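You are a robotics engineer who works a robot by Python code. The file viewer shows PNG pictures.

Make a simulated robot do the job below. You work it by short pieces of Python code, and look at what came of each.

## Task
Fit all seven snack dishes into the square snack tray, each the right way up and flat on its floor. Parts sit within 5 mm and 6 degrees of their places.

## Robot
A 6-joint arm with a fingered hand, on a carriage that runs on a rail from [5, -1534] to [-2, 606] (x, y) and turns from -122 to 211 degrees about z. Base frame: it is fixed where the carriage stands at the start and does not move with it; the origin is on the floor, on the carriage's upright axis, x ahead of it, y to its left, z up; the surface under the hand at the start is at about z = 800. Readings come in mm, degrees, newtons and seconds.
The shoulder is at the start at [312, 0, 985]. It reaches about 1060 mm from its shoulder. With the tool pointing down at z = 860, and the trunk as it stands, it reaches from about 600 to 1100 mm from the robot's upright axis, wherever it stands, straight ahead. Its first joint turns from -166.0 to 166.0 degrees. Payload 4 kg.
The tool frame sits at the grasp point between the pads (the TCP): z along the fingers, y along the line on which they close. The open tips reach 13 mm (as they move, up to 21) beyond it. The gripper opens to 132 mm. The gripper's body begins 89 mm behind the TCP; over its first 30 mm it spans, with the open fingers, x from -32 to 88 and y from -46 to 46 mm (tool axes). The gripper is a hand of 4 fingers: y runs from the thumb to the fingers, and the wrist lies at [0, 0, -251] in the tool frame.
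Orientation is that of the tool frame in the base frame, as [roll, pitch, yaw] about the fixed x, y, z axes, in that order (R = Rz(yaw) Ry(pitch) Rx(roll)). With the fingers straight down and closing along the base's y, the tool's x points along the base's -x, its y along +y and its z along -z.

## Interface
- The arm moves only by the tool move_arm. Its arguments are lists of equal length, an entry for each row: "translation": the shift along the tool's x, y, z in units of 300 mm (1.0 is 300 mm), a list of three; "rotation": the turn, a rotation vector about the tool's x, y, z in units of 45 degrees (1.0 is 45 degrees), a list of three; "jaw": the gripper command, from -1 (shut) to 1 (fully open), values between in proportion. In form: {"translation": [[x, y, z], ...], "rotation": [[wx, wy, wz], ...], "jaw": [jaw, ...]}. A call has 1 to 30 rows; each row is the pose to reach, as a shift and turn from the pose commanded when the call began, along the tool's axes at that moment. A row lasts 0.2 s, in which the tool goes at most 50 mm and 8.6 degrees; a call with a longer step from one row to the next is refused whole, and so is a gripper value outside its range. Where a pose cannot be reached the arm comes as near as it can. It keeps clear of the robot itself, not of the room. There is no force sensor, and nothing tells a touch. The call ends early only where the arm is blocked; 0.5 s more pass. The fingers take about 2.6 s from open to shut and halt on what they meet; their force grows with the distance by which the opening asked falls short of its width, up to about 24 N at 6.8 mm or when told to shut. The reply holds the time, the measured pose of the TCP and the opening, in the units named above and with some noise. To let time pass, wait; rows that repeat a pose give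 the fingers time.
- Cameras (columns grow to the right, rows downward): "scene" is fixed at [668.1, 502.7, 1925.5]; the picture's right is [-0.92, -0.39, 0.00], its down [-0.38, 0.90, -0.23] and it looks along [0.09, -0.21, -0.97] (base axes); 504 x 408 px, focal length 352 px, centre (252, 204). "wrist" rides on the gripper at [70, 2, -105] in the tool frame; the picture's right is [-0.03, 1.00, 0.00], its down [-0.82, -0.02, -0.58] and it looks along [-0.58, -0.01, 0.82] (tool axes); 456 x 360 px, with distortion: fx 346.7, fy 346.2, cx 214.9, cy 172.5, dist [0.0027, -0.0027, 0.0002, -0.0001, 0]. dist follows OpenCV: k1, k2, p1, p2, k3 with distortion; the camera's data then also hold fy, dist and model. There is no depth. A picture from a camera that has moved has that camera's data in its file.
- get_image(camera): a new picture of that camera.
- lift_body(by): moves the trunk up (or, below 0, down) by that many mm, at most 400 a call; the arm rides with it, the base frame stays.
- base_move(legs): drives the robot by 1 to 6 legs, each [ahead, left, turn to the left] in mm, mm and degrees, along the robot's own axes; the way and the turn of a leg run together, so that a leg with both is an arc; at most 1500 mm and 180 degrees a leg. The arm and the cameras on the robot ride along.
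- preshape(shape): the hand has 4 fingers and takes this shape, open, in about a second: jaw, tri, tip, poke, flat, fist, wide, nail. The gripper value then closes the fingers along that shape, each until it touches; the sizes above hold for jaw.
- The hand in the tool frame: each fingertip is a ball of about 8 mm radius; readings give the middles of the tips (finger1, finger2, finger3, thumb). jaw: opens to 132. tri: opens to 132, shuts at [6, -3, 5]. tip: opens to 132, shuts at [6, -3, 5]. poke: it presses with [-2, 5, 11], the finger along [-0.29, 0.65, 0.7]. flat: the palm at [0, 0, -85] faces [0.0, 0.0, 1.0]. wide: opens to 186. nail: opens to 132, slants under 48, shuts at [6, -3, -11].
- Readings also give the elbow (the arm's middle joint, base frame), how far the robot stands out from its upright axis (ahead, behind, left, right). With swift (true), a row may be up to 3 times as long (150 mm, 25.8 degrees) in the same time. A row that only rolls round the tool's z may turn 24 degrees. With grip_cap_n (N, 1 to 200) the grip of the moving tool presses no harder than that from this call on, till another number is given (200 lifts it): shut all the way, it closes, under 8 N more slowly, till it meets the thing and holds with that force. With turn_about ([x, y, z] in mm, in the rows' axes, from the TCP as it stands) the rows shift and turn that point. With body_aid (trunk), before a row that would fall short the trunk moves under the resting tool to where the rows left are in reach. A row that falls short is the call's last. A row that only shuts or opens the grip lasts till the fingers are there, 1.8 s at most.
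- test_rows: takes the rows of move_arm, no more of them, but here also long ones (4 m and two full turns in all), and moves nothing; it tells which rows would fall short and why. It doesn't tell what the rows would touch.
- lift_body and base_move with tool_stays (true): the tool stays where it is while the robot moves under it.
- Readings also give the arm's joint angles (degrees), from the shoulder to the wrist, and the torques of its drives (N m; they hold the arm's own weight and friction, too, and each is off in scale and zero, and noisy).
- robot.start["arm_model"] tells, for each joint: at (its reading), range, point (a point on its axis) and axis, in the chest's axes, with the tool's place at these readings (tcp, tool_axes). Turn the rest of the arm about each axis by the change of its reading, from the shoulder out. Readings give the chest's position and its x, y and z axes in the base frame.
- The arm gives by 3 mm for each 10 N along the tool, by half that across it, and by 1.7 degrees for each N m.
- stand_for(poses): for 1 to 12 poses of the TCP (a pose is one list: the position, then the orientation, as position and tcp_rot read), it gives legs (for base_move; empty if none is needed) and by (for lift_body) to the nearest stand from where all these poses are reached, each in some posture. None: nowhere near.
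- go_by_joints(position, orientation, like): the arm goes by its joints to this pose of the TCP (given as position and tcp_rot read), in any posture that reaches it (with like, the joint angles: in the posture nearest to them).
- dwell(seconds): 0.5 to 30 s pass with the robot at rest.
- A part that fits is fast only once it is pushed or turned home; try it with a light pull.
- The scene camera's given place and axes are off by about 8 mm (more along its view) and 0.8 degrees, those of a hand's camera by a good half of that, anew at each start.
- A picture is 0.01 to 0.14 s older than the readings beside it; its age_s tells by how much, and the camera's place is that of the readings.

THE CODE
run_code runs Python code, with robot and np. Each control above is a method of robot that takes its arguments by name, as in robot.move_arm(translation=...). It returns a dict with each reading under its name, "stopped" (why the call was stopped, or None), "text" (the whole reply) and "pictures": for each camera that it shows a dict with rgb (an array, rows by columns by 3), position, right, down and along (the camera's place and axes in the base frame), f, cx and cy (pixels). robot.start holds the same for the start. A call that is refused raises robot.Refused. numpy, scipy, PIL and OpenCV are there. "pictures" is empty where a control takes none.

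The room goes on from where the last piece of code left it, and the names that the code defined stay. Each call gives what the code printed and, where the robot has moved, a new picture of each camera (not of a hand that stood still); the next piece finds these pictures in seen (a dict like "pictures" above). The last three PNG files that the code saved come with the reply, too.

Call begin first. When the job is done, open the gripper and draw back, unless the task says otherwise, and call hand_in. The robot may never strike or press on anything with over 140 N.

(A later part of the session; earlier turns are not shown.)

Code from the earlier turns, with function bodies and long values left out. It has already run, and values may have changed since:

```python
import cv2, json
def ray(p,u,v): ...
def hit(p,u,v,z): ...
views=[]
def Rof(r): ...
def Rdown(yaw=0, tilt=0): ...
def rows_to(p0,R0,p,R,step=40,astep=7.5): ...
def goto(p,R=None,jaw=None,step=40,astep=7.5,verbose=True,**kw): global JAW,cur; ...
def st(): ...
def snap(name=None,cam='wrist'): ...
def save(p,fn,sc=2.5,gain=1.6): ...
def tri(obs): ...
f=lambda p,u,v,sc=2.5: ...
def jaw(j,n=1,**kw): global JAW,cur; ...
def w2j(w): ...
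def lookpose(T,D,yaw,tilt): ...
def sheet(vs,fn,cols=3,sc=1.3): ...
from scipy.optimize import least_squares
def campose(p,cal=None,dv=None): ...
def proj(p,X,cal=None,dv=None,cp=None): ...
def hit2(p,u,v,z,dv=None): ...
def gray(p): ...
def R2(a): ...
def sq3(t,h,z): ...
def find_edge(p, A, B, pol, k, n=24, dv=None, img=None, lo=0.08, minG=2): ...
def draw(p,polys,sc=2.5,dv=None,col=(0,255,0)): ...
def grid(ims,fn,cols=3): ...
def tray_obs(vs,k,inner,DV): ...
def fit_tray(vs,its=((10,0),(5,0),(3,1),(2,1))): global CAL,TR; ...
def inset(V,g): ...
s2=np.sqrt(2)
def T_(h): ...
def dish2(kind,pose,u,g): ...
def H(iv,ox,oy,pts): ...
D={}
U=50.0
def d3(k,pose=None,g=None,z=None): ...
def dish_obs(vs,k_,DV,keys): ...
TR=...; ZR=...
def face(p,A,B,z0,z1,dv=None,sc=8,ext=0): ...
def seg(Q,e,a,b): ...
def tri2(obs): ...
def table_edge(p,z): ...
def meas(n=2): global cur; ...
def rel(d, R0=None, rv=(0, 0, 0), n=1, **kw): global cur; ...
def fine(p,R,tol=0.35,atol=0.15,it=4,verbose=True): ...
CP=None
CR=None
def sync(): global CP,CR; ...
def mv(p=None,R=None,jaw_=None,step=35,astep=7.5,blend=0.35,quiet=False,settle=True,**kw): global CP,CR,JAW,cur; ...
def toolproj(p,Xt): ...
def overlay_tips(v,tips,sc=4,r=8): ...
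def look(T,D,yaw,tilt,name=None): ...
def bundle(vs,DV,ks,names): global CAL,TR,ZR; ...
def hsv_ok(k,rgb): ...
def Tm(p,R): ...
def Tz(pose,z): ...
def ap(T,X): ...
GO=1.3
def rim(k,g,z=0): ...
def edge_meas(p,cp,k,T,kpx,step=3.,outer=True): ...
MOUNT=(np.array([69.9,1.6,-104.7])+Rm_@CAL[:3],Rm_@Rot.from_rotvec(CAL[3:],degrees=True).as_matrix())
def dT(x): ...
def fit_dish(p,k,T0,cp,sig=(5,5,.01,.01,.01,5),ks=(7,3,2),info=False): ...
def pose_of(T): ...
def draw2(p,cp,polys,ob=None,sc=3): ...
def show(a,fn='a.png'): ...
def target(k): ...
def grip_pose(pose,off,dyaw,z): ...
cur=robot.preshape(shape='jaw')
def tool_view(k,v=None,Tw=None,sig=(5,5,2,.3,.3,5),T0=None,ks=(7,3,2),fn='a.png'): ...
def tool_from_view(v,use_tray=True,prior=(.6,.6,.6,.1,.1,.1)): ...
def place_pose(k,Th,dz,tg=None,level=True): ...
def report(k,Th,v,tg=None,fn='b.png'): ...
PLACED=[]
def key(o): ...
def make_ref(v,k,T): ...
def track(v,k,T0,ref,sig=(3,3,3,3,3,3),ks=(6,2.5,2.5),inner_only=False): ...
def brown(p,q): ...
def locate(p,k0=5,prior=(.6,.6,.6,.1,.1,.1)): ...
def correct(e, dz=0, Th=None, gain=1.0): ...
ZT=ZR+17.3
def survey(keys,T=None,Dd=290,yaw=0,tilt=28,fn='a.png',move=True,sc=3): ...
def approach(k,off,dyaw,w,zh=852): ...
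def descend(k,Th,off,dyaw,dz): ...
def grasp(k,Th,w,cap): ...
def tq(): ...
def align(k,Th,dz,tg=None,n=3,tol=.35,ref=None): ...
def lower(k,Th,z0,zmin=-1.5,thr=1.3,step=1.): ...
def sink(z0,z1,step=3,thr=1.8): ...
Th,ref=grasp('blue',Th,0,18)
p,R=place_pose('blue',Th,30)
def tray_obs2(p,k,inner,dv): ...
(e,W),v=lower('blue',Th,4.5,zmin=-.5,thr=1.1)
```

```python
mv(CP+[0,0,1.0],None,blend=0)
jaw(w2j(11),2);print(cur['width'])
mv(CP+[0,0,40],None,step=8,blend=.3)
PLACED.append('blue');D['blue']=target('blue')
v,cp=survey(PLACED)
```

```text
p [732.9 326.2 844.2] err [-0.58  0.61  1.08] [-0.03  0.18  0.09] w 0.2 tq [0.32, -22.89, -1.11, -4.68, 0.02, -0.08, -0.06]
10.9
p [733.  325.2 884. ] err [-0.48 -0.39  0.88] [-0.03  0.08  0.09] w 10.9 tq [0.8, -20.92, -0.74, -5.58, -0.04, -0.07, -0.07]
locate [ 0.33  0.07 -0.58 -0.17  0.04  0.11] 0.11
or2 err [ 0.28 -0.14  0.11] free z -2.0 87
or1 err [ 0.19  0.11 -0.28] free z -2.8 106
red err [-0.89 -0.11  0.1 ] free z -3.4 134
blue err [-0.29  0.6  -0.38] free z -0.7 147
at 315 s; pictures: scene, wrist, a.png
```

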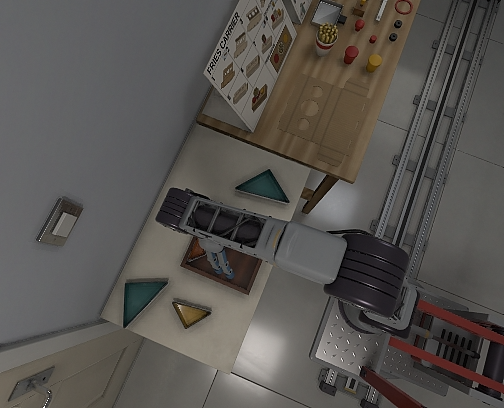

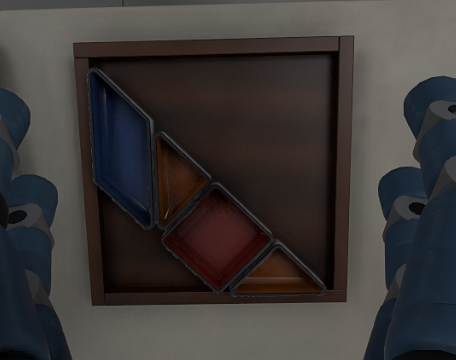

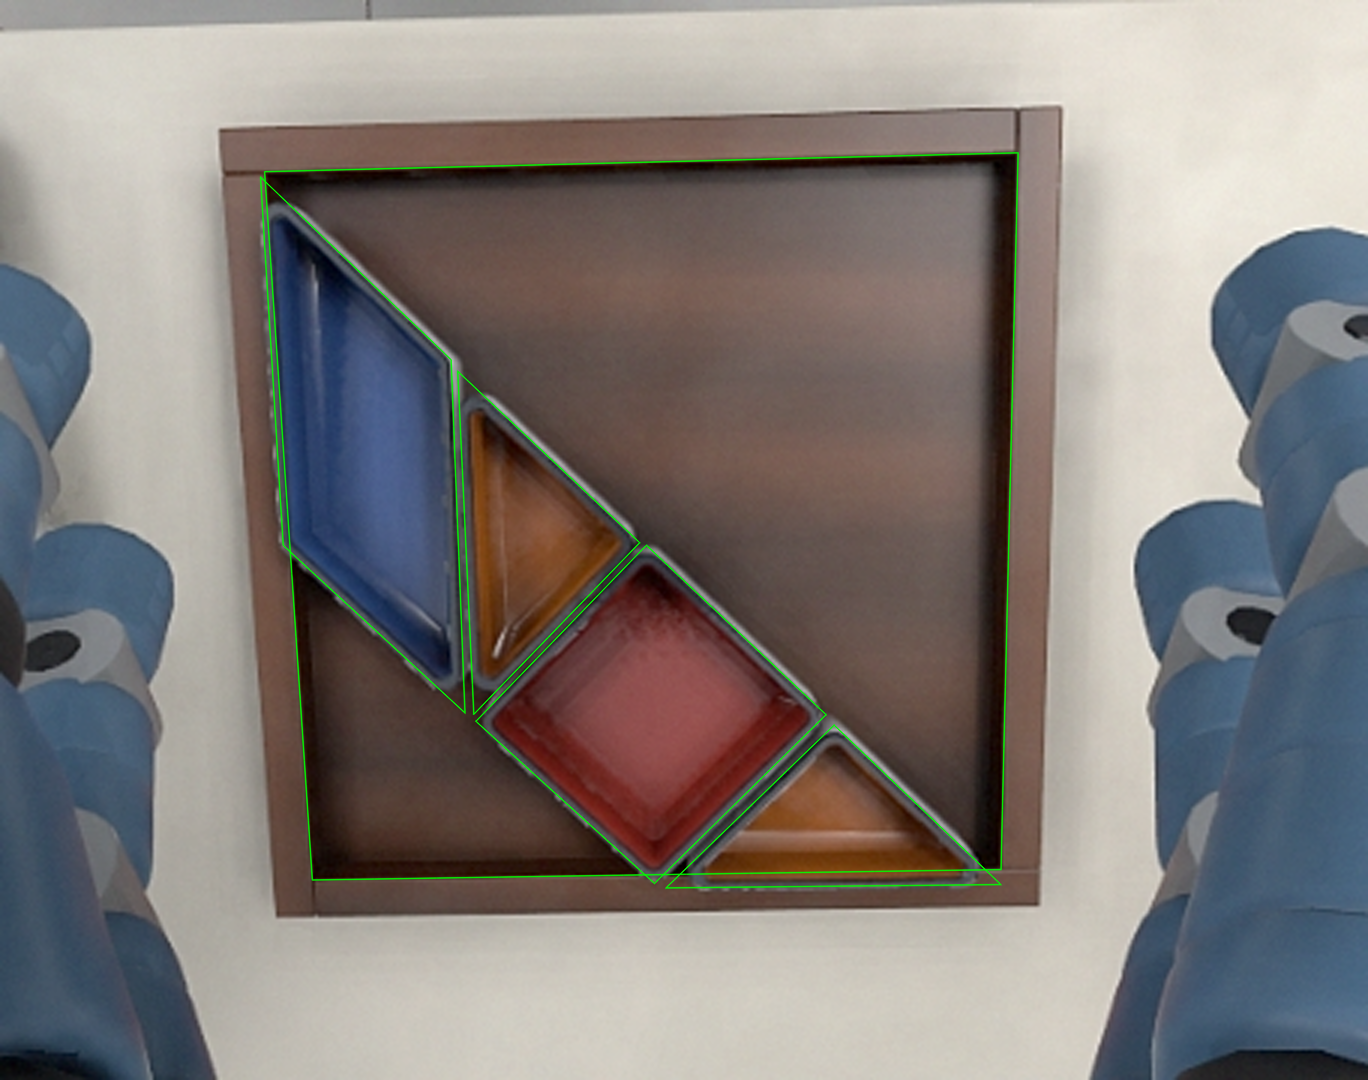

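```python
apex=np.array([0,2*s2/3*U]);el=np.array([-1,-1])/s2;nin=np.array([1,-1])/s2
OFFY=apex+el*34.8+nin*2.55
print(OFFY,grip_pose(D['yel'],OFFY,45,850)[0])
mv([775,600,940],Rdown(30,5),w2j(13),quiet=True,blend=.5)
Th,v=approach('yel',OFFY,45,13,zh=852)
Tw=Tm(CP,CR)@Th;print(pose_of(Tw),Tw[2,3],cur['joint angles'])
```

```text
[-22.8   20.73] [765.   669.59 850.  ]
p [764.7 669.8 907.9] err [-0.3   0.21  2.9 ] [-0.16  0.12 -0.03] w 13.0 tq [0.93, -26.84, -0.78, -6.49, 0.01, -0.04, -0.02]
p [765.  668.3 851.3] err [-0.   -1.29 -0.7 ] [-0.08  0.06 -0.13] w 13.0 tq [0.67, -28.75, -0.5, -5.84, 0.01, -0.02, -0.06]
  fit yel x [ 0.53  0.31 -0.07  0.02  0.06 -0.06] sd [0.08 0.06 0.35 0.29 0.31 0.08] n [30  6 46] med 0.56
  in tool [ -3.21 -30.16  26.95] euler(flipped) [  0.09  -0.01 -44.92]
[790.98 653.42   7.96] 824.7693158440673 [-28.5, 27.1, 0.0, 108.8, -0.1, 44.3, -114.1]
at 321 s; pictures: scene, wrist, a.png
```

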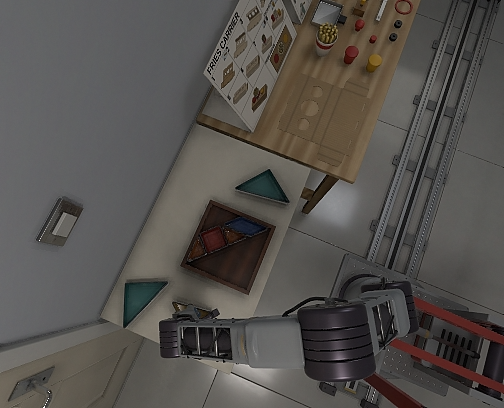

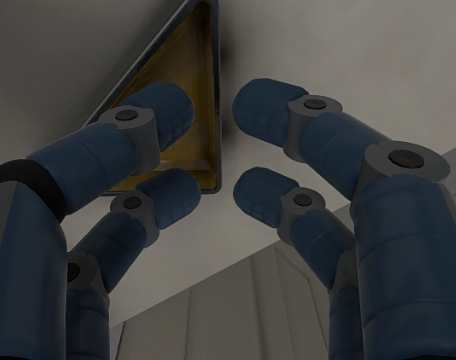

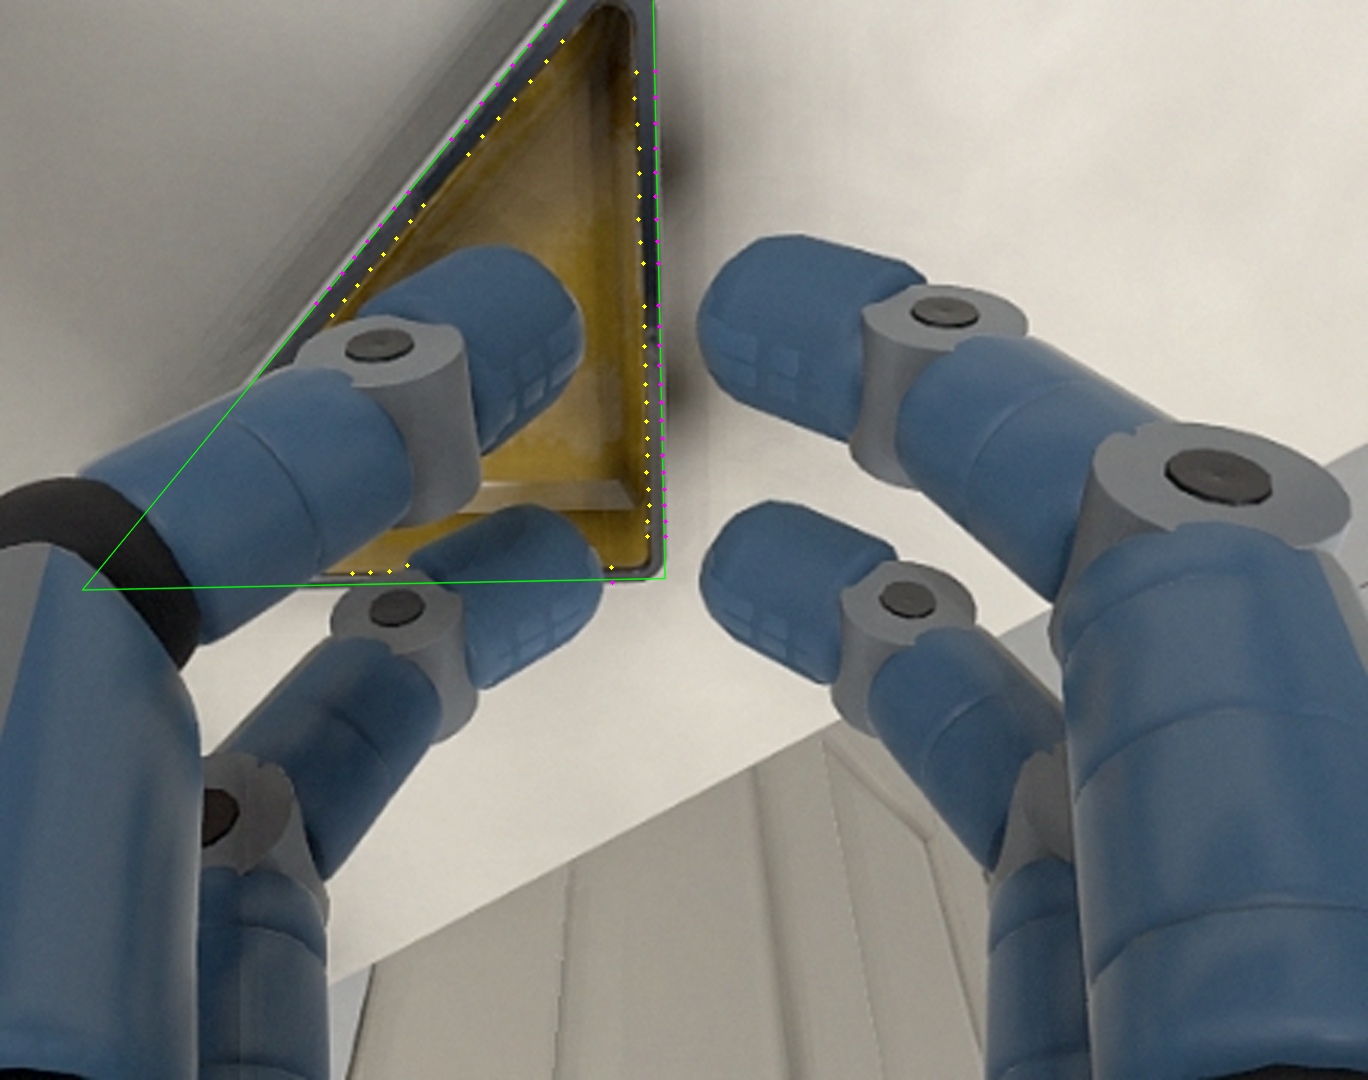

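```python
def descend(k,Th,off,dyaw,dz):
    Tw=Tm(CP,CR)@Th
    p,R=grip_pose(pose_of(Tw),off,dyaw,Tw[2,3]*.5+ZR*.5+dz)
    mv(p,R,step=8,blend=.2)
    return tool_view(k,Tw=Tz(pose_of(Tw),ZR),fn=None,sig=(5,5,1,.005,.005,5))
Th,v=descend('yel',Th,OFFY,45,1.2)
Th,ref=grasp('yel',Th,0,20)
mv(CP+[0,0,10],None,step=4,blend=0)
v=snap();T1=track(v,'yel',Th,ref,sig=(3,3,3,6,6,3))
show(draw2(v,MOUNT,[ap(Th,rim('yel',GO))]))
```

```text
p [765.7 670.5 824.3] err [ 0.18 -0.29 -1.49] [-0.02 -0.36  0.54] w 13.0 tq [0.82, -28.66, -0.61, -5.08, 0.03, -0.11, -0.05]
  fit yel x [ 0.14 -1.5  -0.53 -0.   -0.    0.1 ] sd [0.08 0.08 0.14 0.01 0.   0.09] n [18 17 48] med 1.09
  in tool [ -0.33 -31.63   0.58] euler(flipped) [  0.07   0.35 -45.44]
0.2 [[17.9, 7.2, 4.9], [-18.4, 6.3, 5.2], [-18.5, -7.1, 5.2], [18.4, -7.0, 4.9]]
  fit yel x [-1.18  0.69  2.19  0.   -0.   -0.02] sd [0.07 0.04 0.16 0.05 0.05 0.07] n [26 10 21] med 0.38
  in tool [ -0.   -30.32  -1.62] euler(flipped) [  0.07   0.35 -45.46]
p [764.6 671.8 833.7] err [-0.96  1.07 -1.79] [-0.04 -0.15  0.33] w 0.3 tq [0.67, -29.52, -0.86, -5.74, -0.02, -0.18, -0.04]
  track [-0.07 -0.06  0.14 -0.09  0.84  0.01] sd [0.13 0.09 0.85 0.91 0.95 0.07] [23 10 19] 0.11
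at 325 s; pictures: scene, wrist, b.png, a.png
```

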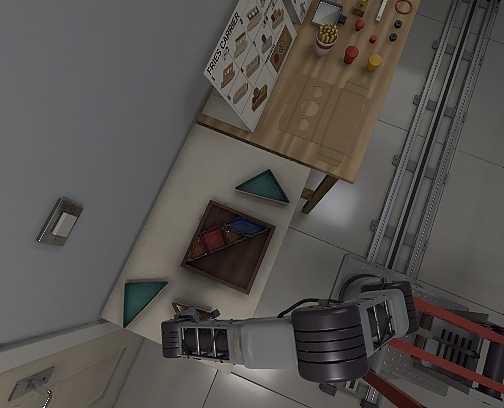

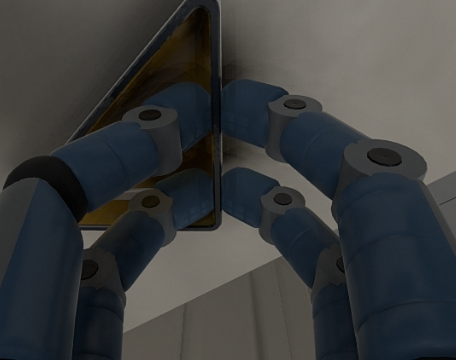

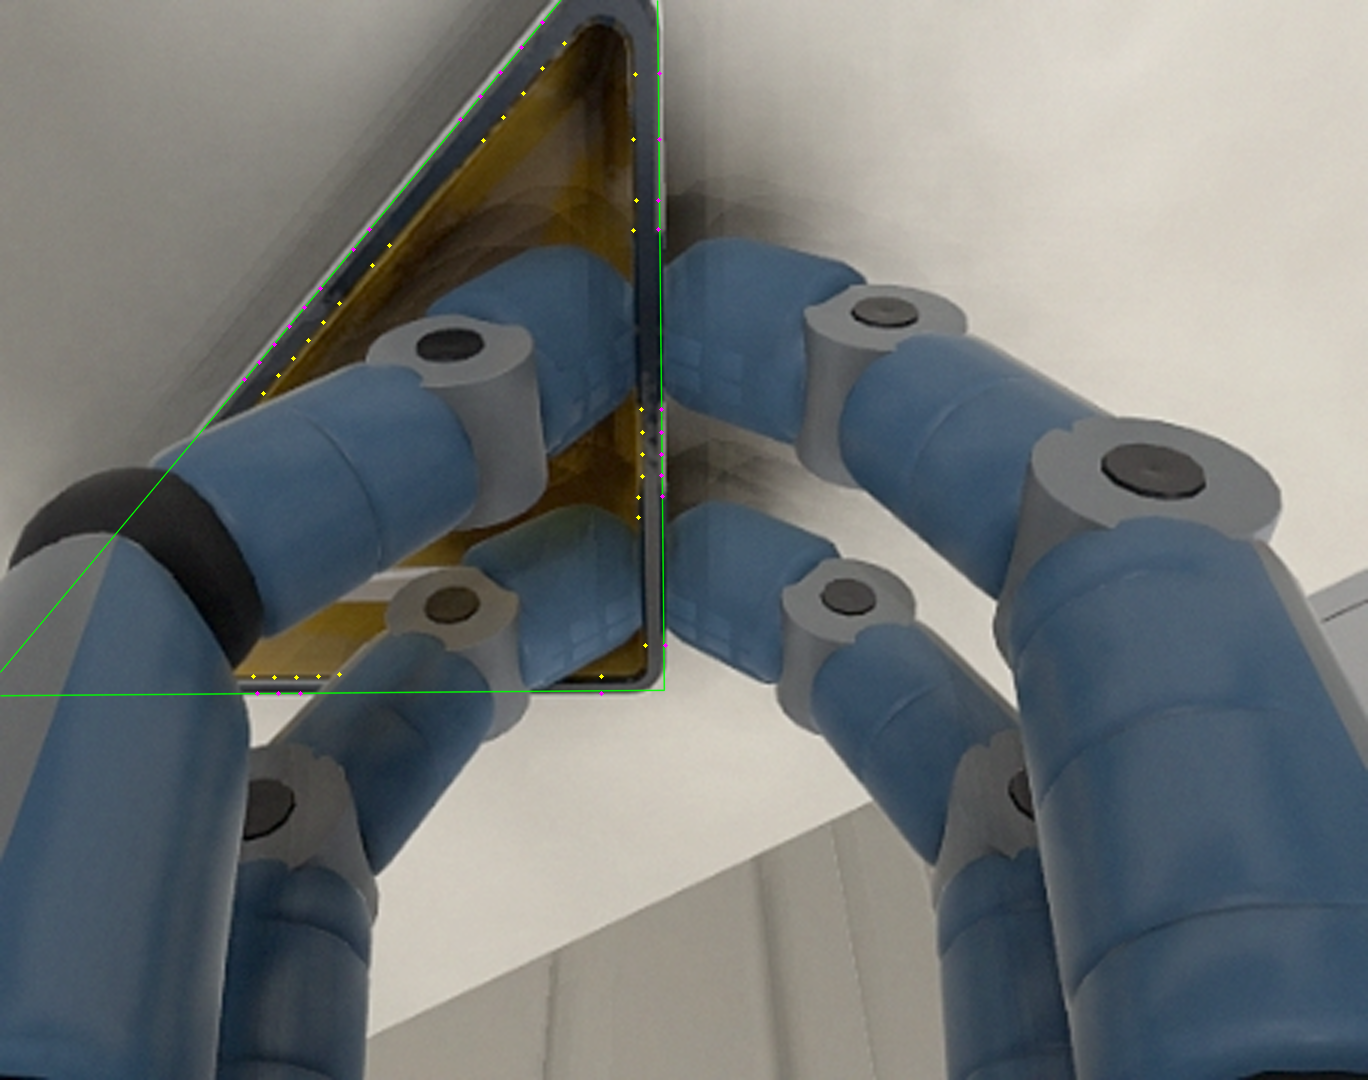

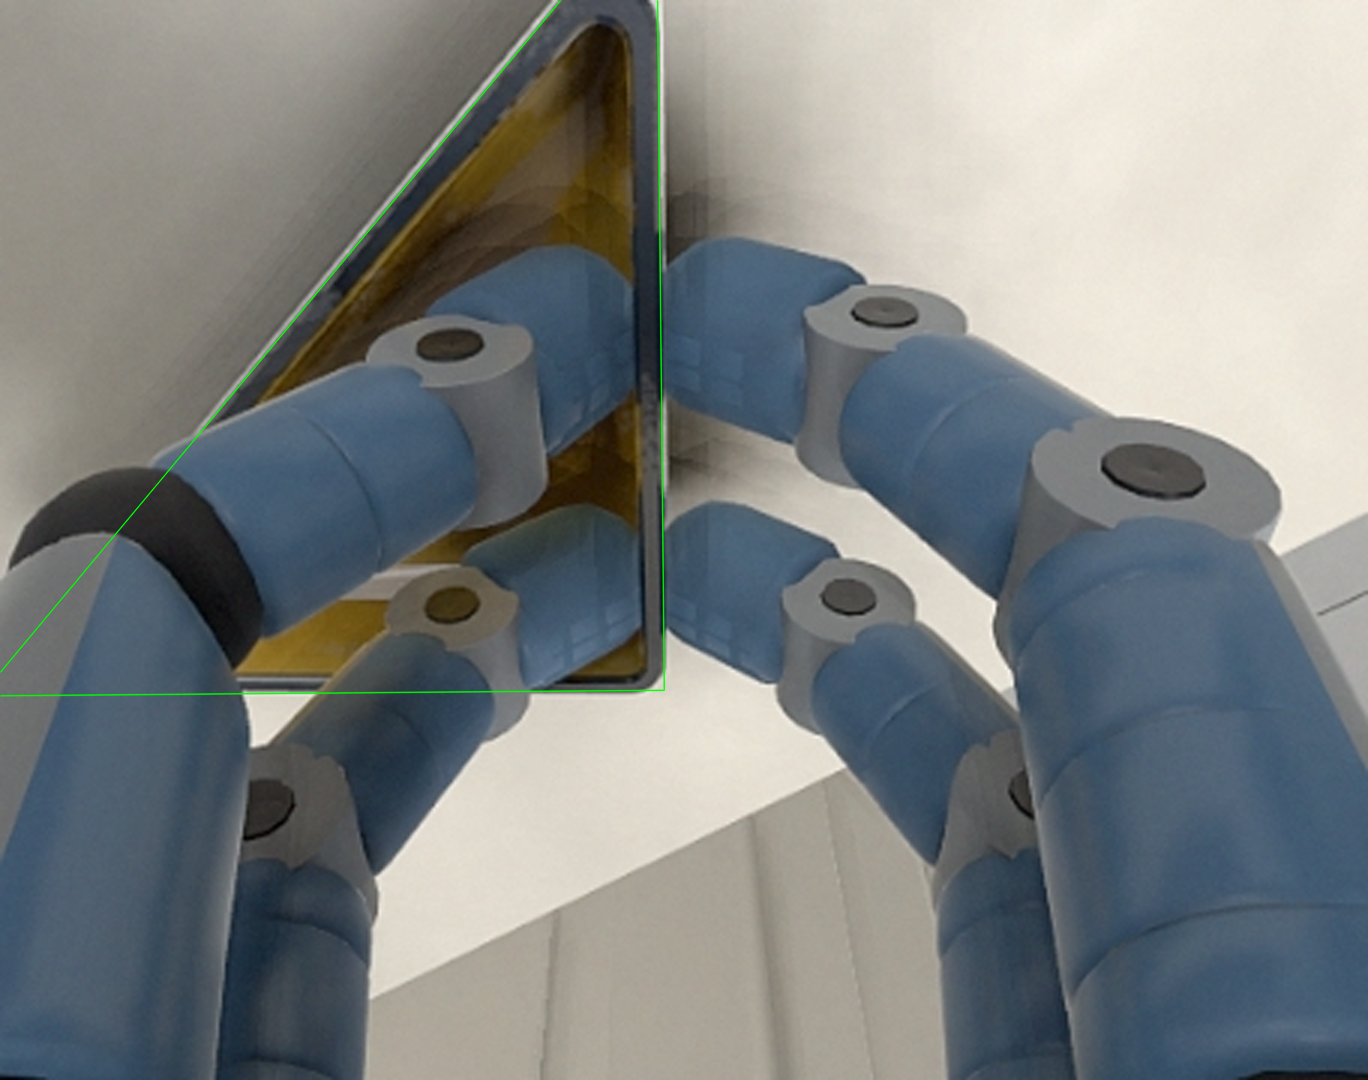

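```python
def align(k,Th,dz,tg=None,n=3,tol=.4,gain=.65):
    for i in range(n+1):
        v=snap()
        e,W=report(k,Th,v,tg);ez=W[2,3]-ZT-dz
        if i==n or(np.abs(e[:2]).max()<tol and abs(e[2])<.3 and abs(ez)<1.2): break
        mv(*correct(e,-ez*gain,Th,gain),blend=0,quiet=True)
    return e,W
def inhand(k,Th,fn='a.png'):
    show(draw2(views[-1],MOUNT,[ap(Th,rim(k,GO))]),fn)
mv(CP+[0,0,70],None,step=15)
p,R=place_pose('yel',Th,62);mv(p,R,step=25,astep=6,blend=.6)
p,R=place_pose('yel',Th,31);mv(p,R,step=15)
e,W=align('yel',Th,30,n=2,tol=.5);inhand('yel',Th)
```

```text
p [765.6 671.8 905.2] err [ 0.04  1.07 -0.29] [ 0.02 -0.07  0.33] w 0.3 tq [0.82, -27.28, -0.92, -6.64, -0.07, -0.16, -0.04]
p [861.3 356.  901. ] err [ 0.22 -1.03 -0.94] [ 0.1  -0.1  -0.02] w 0.5 tq [0.78, -30.73, -0.79, -6.84, 0.02, -0.05, -0.06]
p [860.1 358.2 869.4] err [-0.98  1.17 -1.54] [ 0.1  -0.1  -0.02] w 0.5 tq [1.1, -30.85, -0.99, -6.4, 0.02, -0.04, -0.03]
  locate [-0.12 -0.01  0.01  0.   -0.02  0.02] [(0, 0, 12)] 0.12
  dish err [-1.47  0.8  -0.12] z above seat 29.92 tilt [-0.07  0.2 ] tool [859.61 357.77 869.91]
  locate [-0.36 -0.01  0.03  0.   -0.03  0.  ] [(0, 0, 12)] 0.14
  dish err [-0.86 -0.02 -0.19] z above seat 29.56 tilt [-0.08  0.15] tool [860.22 356.92 869.52]
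  locate [-0.4  -0.01  0.03  0.   -0.04  0.01] [(0, 0, 12)] 0.14
  dish err [ 0.2   0.27 -0.12] z above seat 29.7 tilt [-0.15  0.09] tool [861.28 357.23 869.61]
at 336 s; pictures: scene, wrist, b.png, a.png
```

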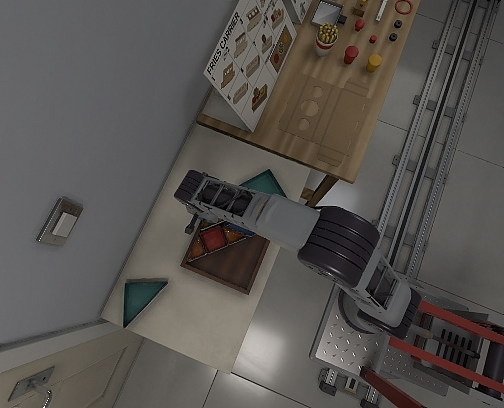

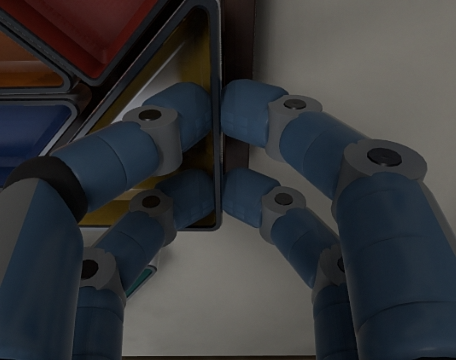

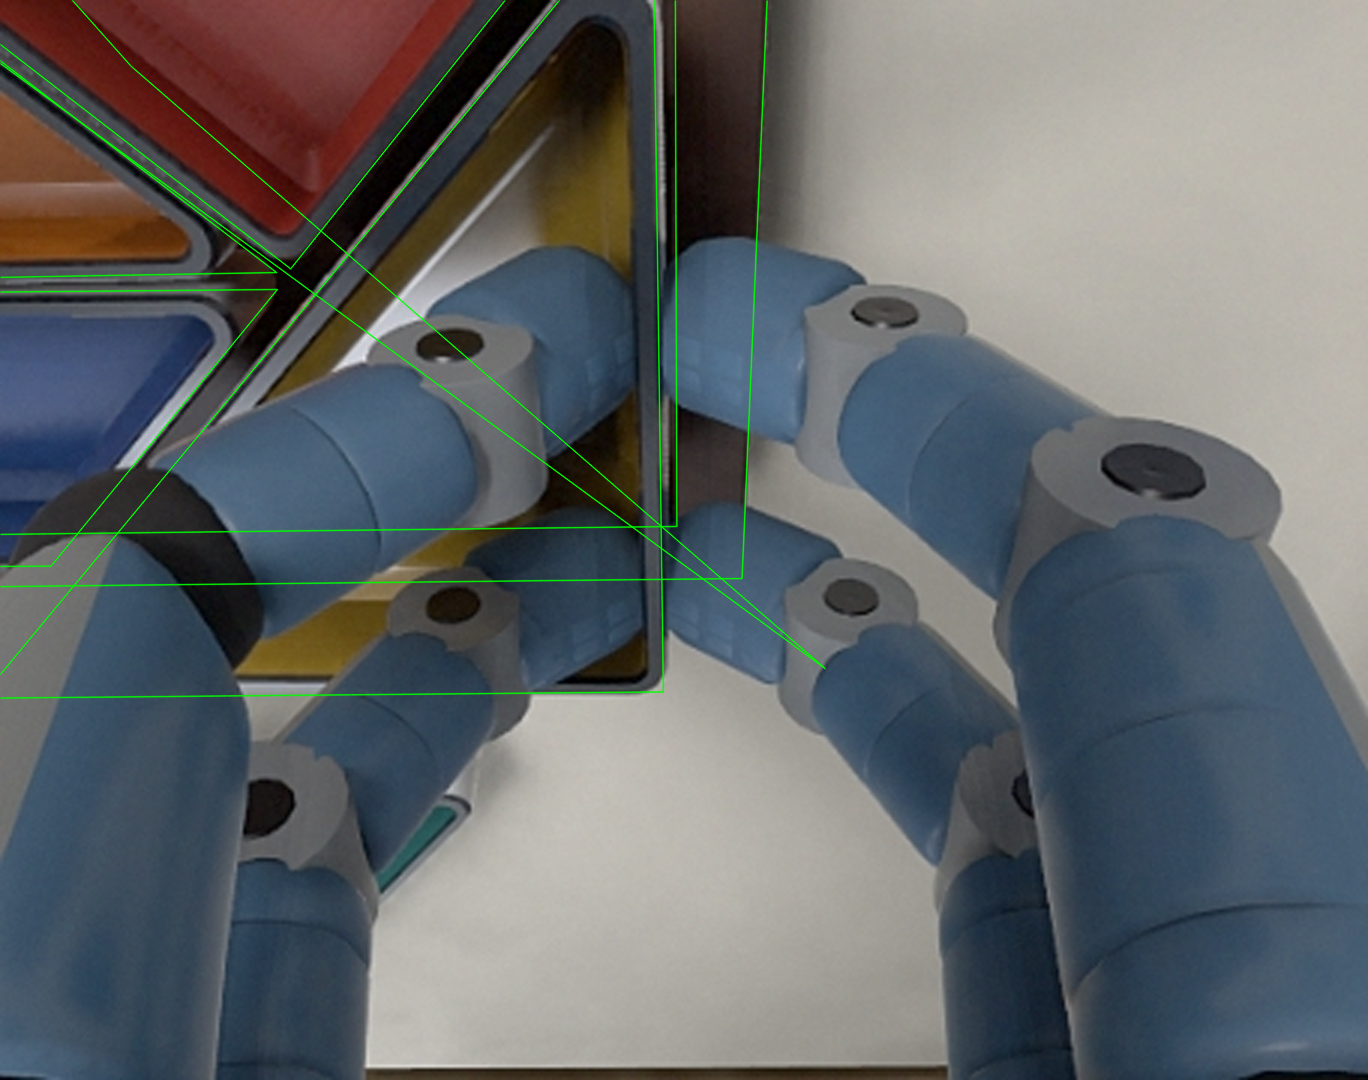

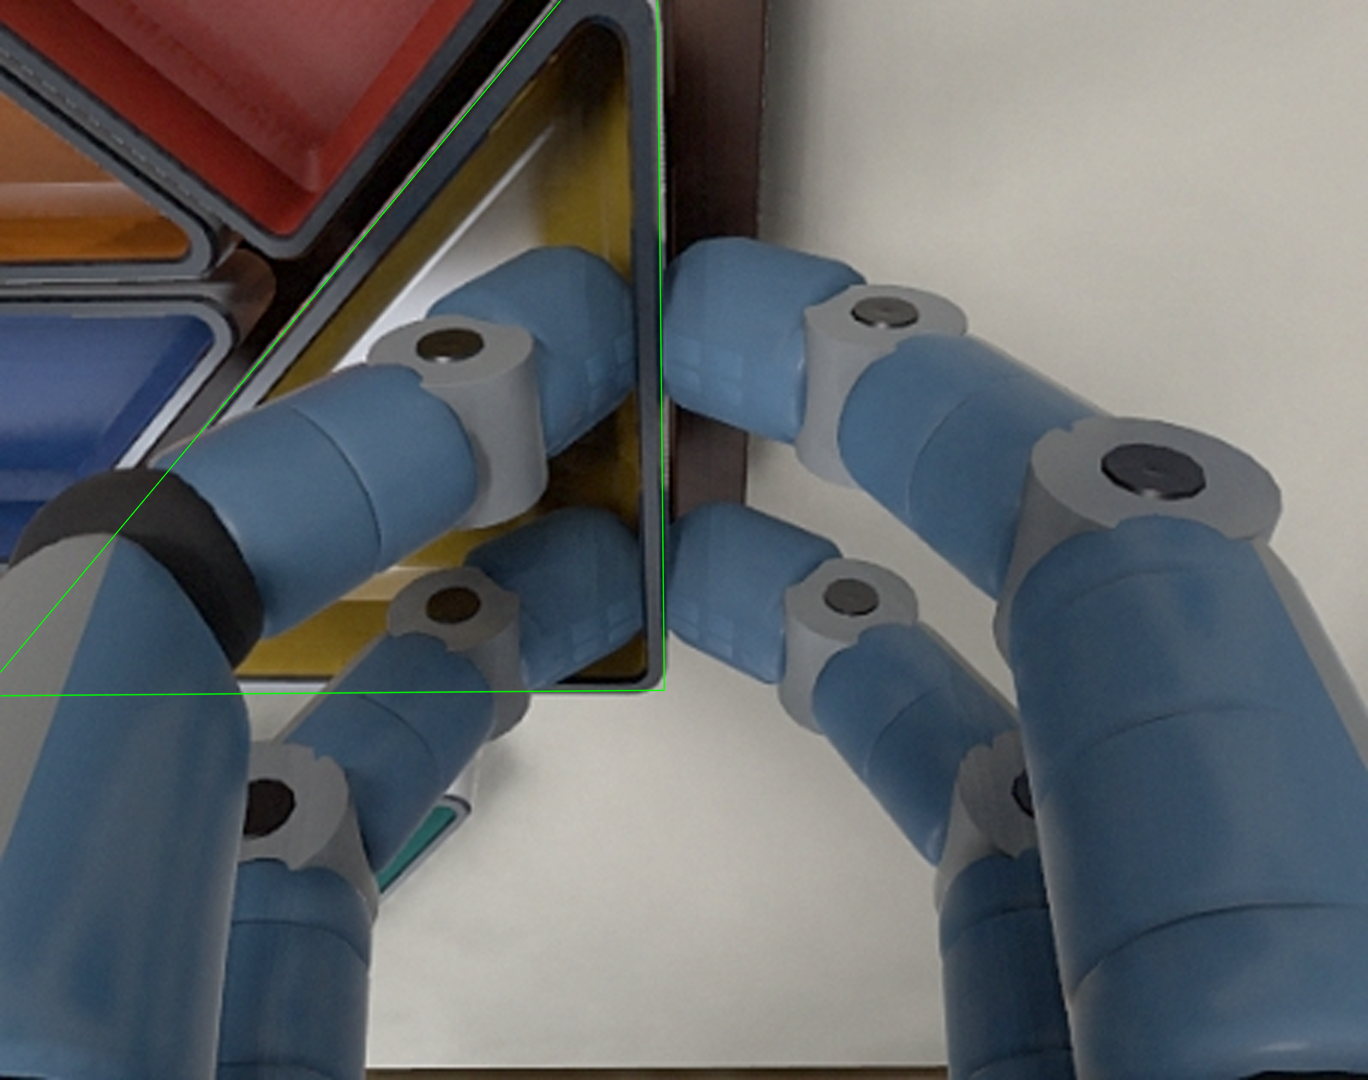

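```python
USE=True
def locate(p,k0=5,prior=(.6,.6,.6,.1,.1,.1),dishes=None):
    dv=np.zeros(6)
    if dishes is None: dishes=[]
    for k,inner in ((6,0),(2.5,1),(2,1)):
        ob=tray_obs2(p,k,inner,dv);Qs=[sq3(TR,TR[3],TR[5]),sq3(TR,TR[4],TR[5])]
        od=[]
        for j in dishes:
            T=Tz(D[j],ZT);o=[q for q in edge_meas(p,campose(p,None,dv),j,T,min(k,4),outer=False)]
            if len(o)>4: od.append((j,ap(T,np.array([q[1] for q in o])),np.array([q[2] for q in o]),np.array([q[3] for q in o])))
        def res(x):
            cp=campose(p,None,x);r=[x/np.array(prior)]
            for iv,typ,e,ts,uv,nn in ob:
                Q=Qs[typ];X=Q[e]+(Q[(e+1)%4]-Q[e])*ts[:,None];r.append(((proj(p,X,cp=cp)-uv)*nn).sum(1)/(1.5 if k>3 else .7))
            for j,X,uv,nn in od: r.append(((proj(p,X,cp=cp)-uv)*nn).sum(1)/2.)
            return np.concatenate(r)
        so=least_squares(res,dv,loss='soft_l1');dv=so.x
    return dv,[(o[1],o[2],len(o[3])) for o in ob]+[(o[0],len(o[1])) for o in od],(np.median(np.abs(so.fun[6:]))*.7 if len(so.fun)>6 else 0)
def tool_from_view(v,use_tray=True,prior=(.6,.6,.6,.1,.1,.1)):
    dv,n,e=locate(v,4,prior,PLACED);print('  locate',dv,n,round(e,2))
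    c,Rc=campose(v,None,dv);return Tm(c,Rc)@np.linalg.inv(Tm(*MOUNT)),dv
def draw2(p,cp,polys,ob=None,sc=3):
    a=draw(p,[],sc)
    for P_ in polys:
        for i in range(len(P_)):
            Pd=P_[i]+(P_[(i+1)%len(P_)]-P_[i])*np.linspace(0,1,30)[:,None]
            Y=(Pd-cp[0])@cp[1];Pd=Pd[(Y[:,2]>20)&(np.abs(Y[:,:2]).max(1)<Y[:,2])]
            if len(Pd)<2: continue
            uv=(proj(p,Pd,cp=cp)+.5)*sc-.5;cv2.polylines(a,[(uv*16).astype(np.int32)],False,(0,255,0),1,cv2.LINE_AA,4)
    for o in ob or []:
        cv2.circle(a,tuple((((o[2]+.5)*sc-.5)).round().astype(int).tolist()),2,(255,0,255) if o[0] else (255,255,0),-1)
    return a
e,W=align('yel',Th,30,n=2,tol=.5)
sink(30,15)
e,W=align('yel',Th,15,n=2,tol=.5)
```

```text
locate [-0.41 -0.32  0.19  0.03 -0.04  0.03] [(0, 0, 10), ('or2', 14), ('red', 22), ('blue', 20)] 0.21
  dish err [ 0.2   0.47 -0.14] z above seat 29.36 tilt [-0.16  0.11] tool [861.27 357.43 869.28]
   dz 27 read [861.0, 357.3, 866.7] tq [0.75, -31.53, -0.48, -6.22, 0.04, -0.07, -0.08] 0.5
   dz 24 read [862.0, 357.3, 863.6] tq [0.73, -31.37, -0.87, -6.41, -0.01, -0.05, -0.01] 0.5
   dz 21 read [861.3, 358.1, 860.4] tq [0.69, -31.73, -0.71, -6.38, 0.01, -0.04, -0.05] 0.5
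   dz 18 read [862.6, 356.9, 857.1] tq [0.7, -31.7, -1.05, -6.69, -0.02, 0.0, -0.04] 0.5
   dz 15 read [861.2, 357.5, 855.1] tq [0.63, -31.42, -0.76, -6.72, 0.03, -0.03, 0.0] 0.5
  locate [ 0.14 -0.64  0.48  0.03  0.01  0.03] [(0, 0, 12), ('or2', 10), ('red', 20), ('blue', 13)] 0.14
  dish err [ 0.44  0.05 -0.21] z above seat 15.14 tilt [0.01 0.09] tool [861.53 356.97 855.12]
at 342 s; pictures: scene, wrist, b.png
```

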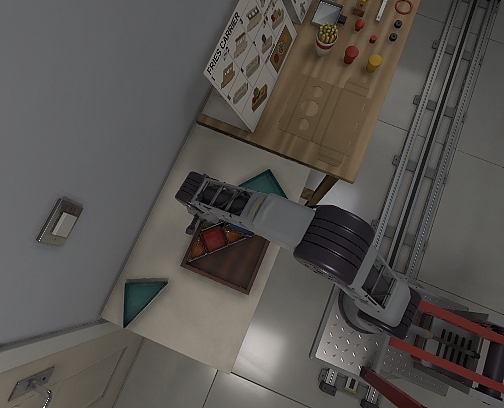

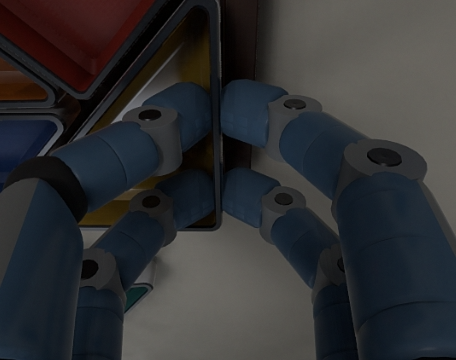

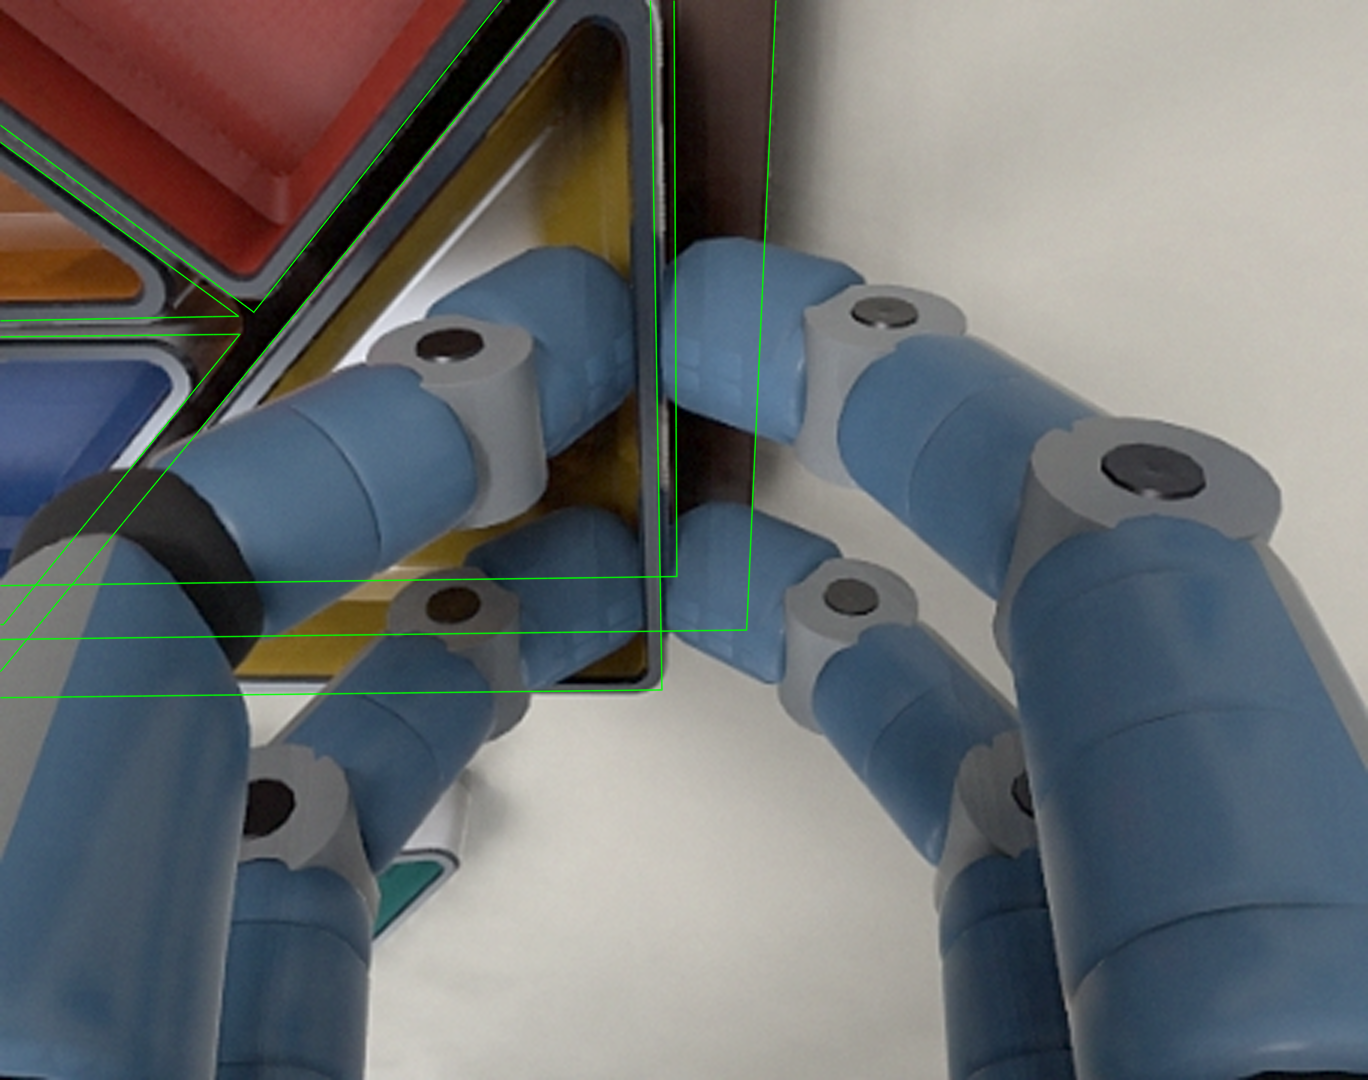

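```python
mv(CP+[-.4,0.1,0],None,blend=0,quiet=True)
sink(15,7,step=2)
e,W=align('yel',Th,7,n=1,tol=.6)
(e,W),v=lower('yel',Th,W[2,3]-ZT,zmin=0,thr=1.1);inhand('yel',Th)
```

```text
dz 13 read [861.1, 357.4, 853.4] tq [1.0, -31.57, -0.54, -6.11, 0.03, -0.09, -0.05] 0.5
   dz 11 read [860.9, 357.6, 851.4] tq [0.83, -31.35, -0.64, -6.53, 0.04, -0.06, -0.06] 0.5
   dz 9 read [860.9, 357.2, 849.6] tq [0.8, -31.39, -0.73, -6.21, 0.01, 0.0, -0.06] 0.5
   dz 7 read [860.9, 357.1, 848.1] tq [0.81, -31.66, -0.83, -6.25, -0.02, -0.04, -0.08] 0.5
  locate [-1.1  -0.24 -0.62 -0.01 -0.04  0.01] [(0, 0, 12), (0, 3, 3), ('or2', 8), ('red', 19), ('blue', 10)] 0.16
  dish err [-0.15 -0.37 -0.14] z above seat 7.54 tilt [-0.05  0.1 ] tool [860.93 356.58 847.5 ]
   dz 6.5 read z 846.5 tq [0.9, -31.58, -0.77, -6.35, 0.05, -0.05, 0.0] 0.5
   dz 5.5 read z 845.1 tq [0.71, -31.89, -0.74, -6.36, 0.03, -0.05, -0.05] 0.5
   dz 4.5 read z 844.8 tq [0.93, -31.77, -0.55, -6.14, 0.07, -0.05, 0.0] 0.5
   dz 3.5 read z 844.3 tq [0.83, -30.03, -0.67, -5.32, -0.03, 0.02, -0.03] 0.5
  locate [-0.28 -0.75  0.57  0.05 -0.   -0.01] [(0, 0, 12), (0, 3, 7), ('or2', 7), ('red', 19)] 0.18
  dish err [-0.19  0.18 -0.14] z above seat 3.16 tilt [-0.07  0.1 ] tool [860.89 357.13 843.1 ]
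at 351 s; pictures: scene, wrist, b.png, a.png
```

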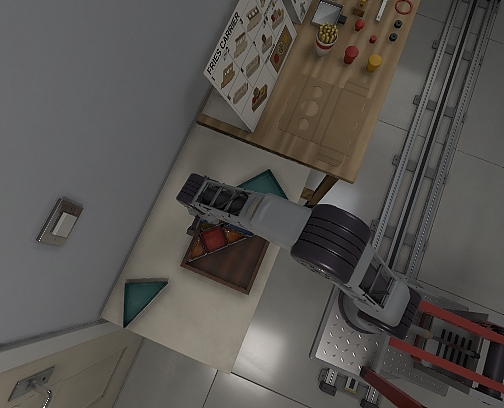

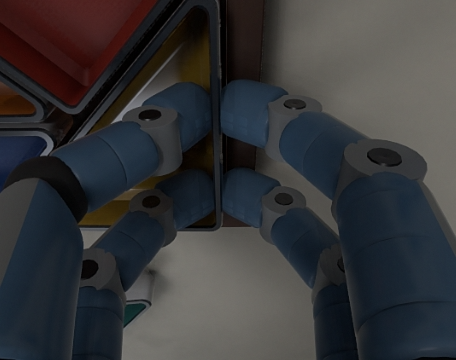

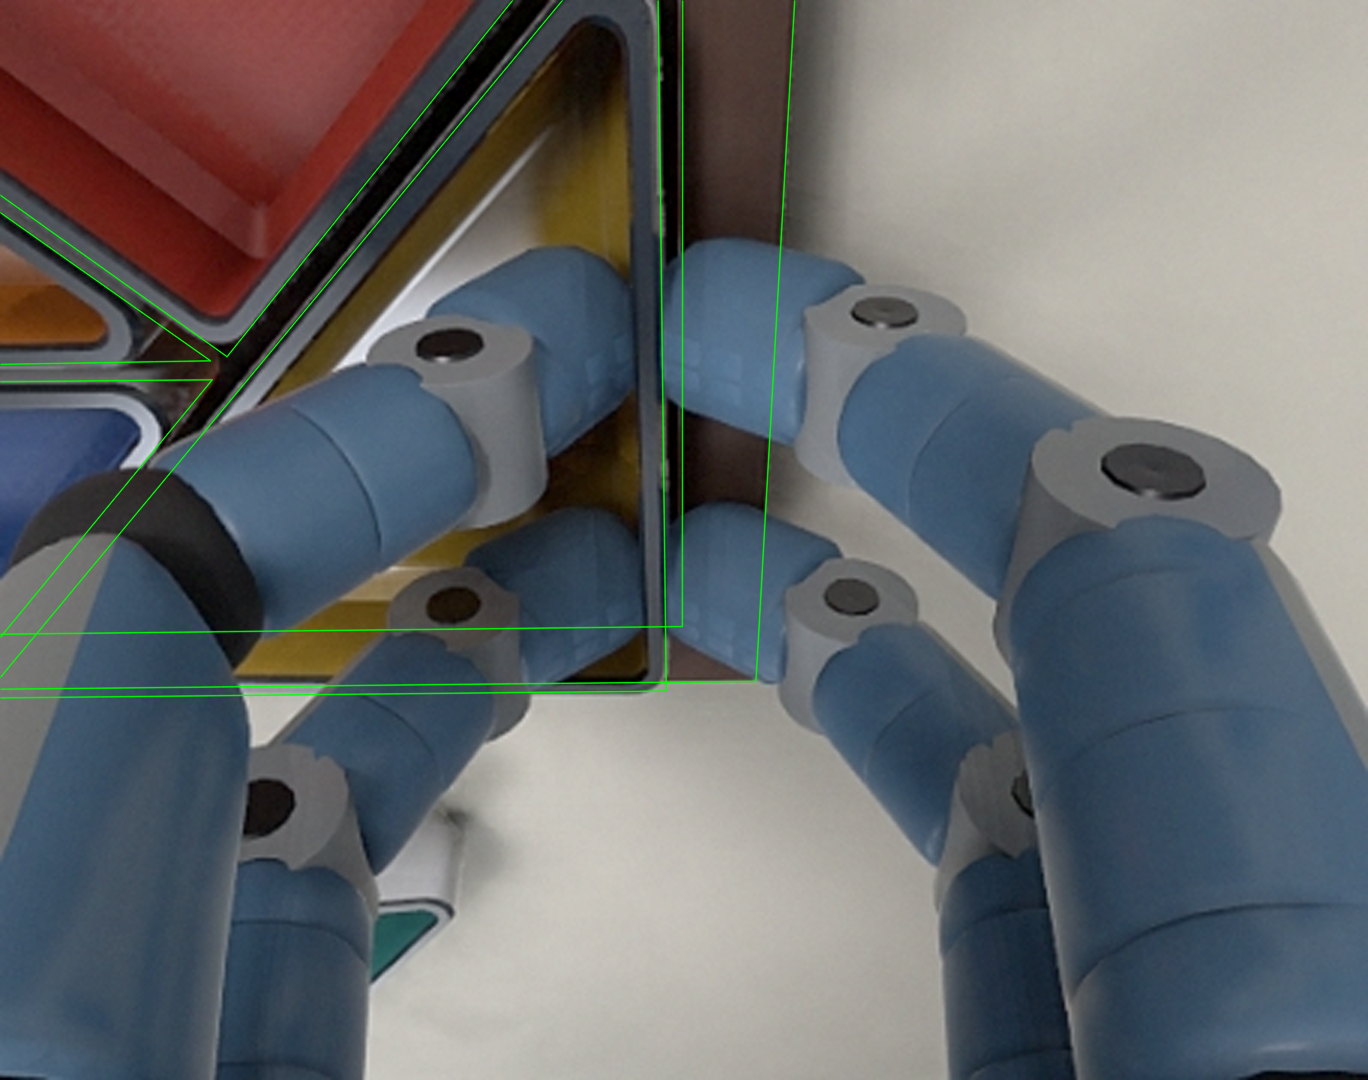

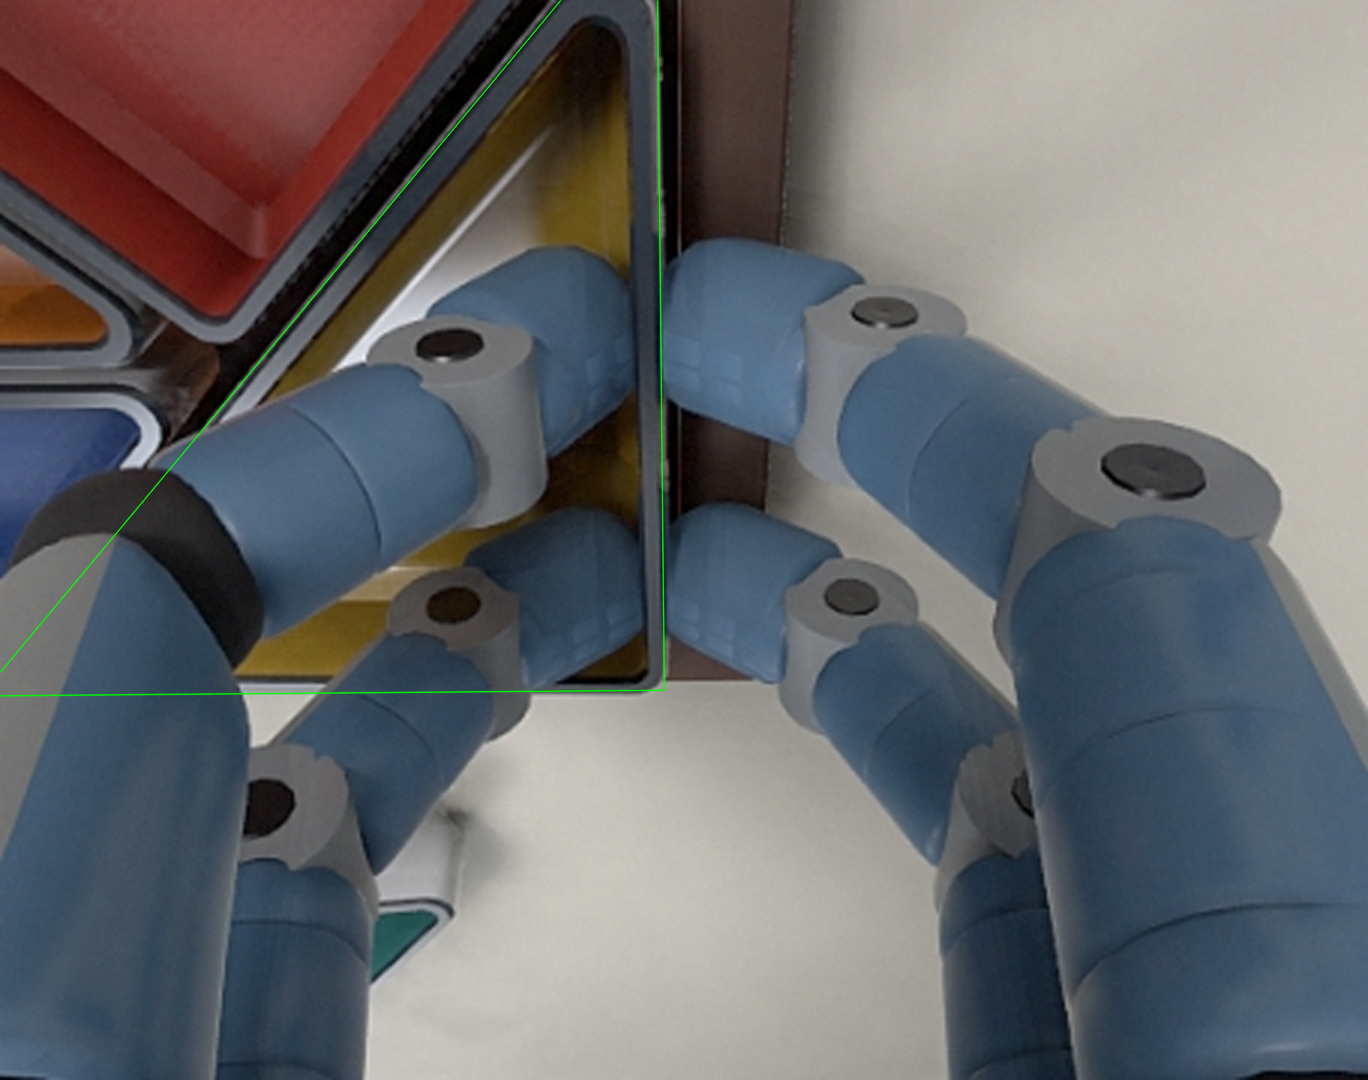

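```python
mv(CP+[0,0,0.8],None,blend=0)
jaw(w2j(10),2);print(cur['width'])
mv(CP+[0,0,40],None,step=8,blend=.3)
PLACED.append('yel');D['yel']=target('yel')
mv([800,400,935],Rdown(-45,10),quiet=True)
v,cp=survey(PLACED)
```

```text
p [860.9 357.2 844.5] err [-0.95  0.07 -0.04] [ 0.07 -0.06 -0.22] w 0.5 tq [0.85, -31.16, -0.6, -6.21, 0.02, -0.01, -0.02]
9.7
p [861.3 356.7 883.8] err [-0.55 -0.43 -0.74] [ 0.06  0.24 -0.32] w 10.1 tq [0.61, -30.01, -0.84, -6.4, 0.02, -0.09, 0.01]
locate [-0.39 -0.62  0.31 -0.08 -0.06  0.07] 0.11
or2 err [ 0.28 -0.15  0.07] free z -0.8 85
or1 err [ 0.23  0.17 -0.22] free z -6.2 104
red err [-0.88 -0.12  0.08] free z -0.4 135
blue err [-0.18  0.67 -0.33] free z -0.2 143
yel err [-0.26 -0.57  0.18] free z -3.6 180
at 361 s; pictures: scene, wrist, a.png
```

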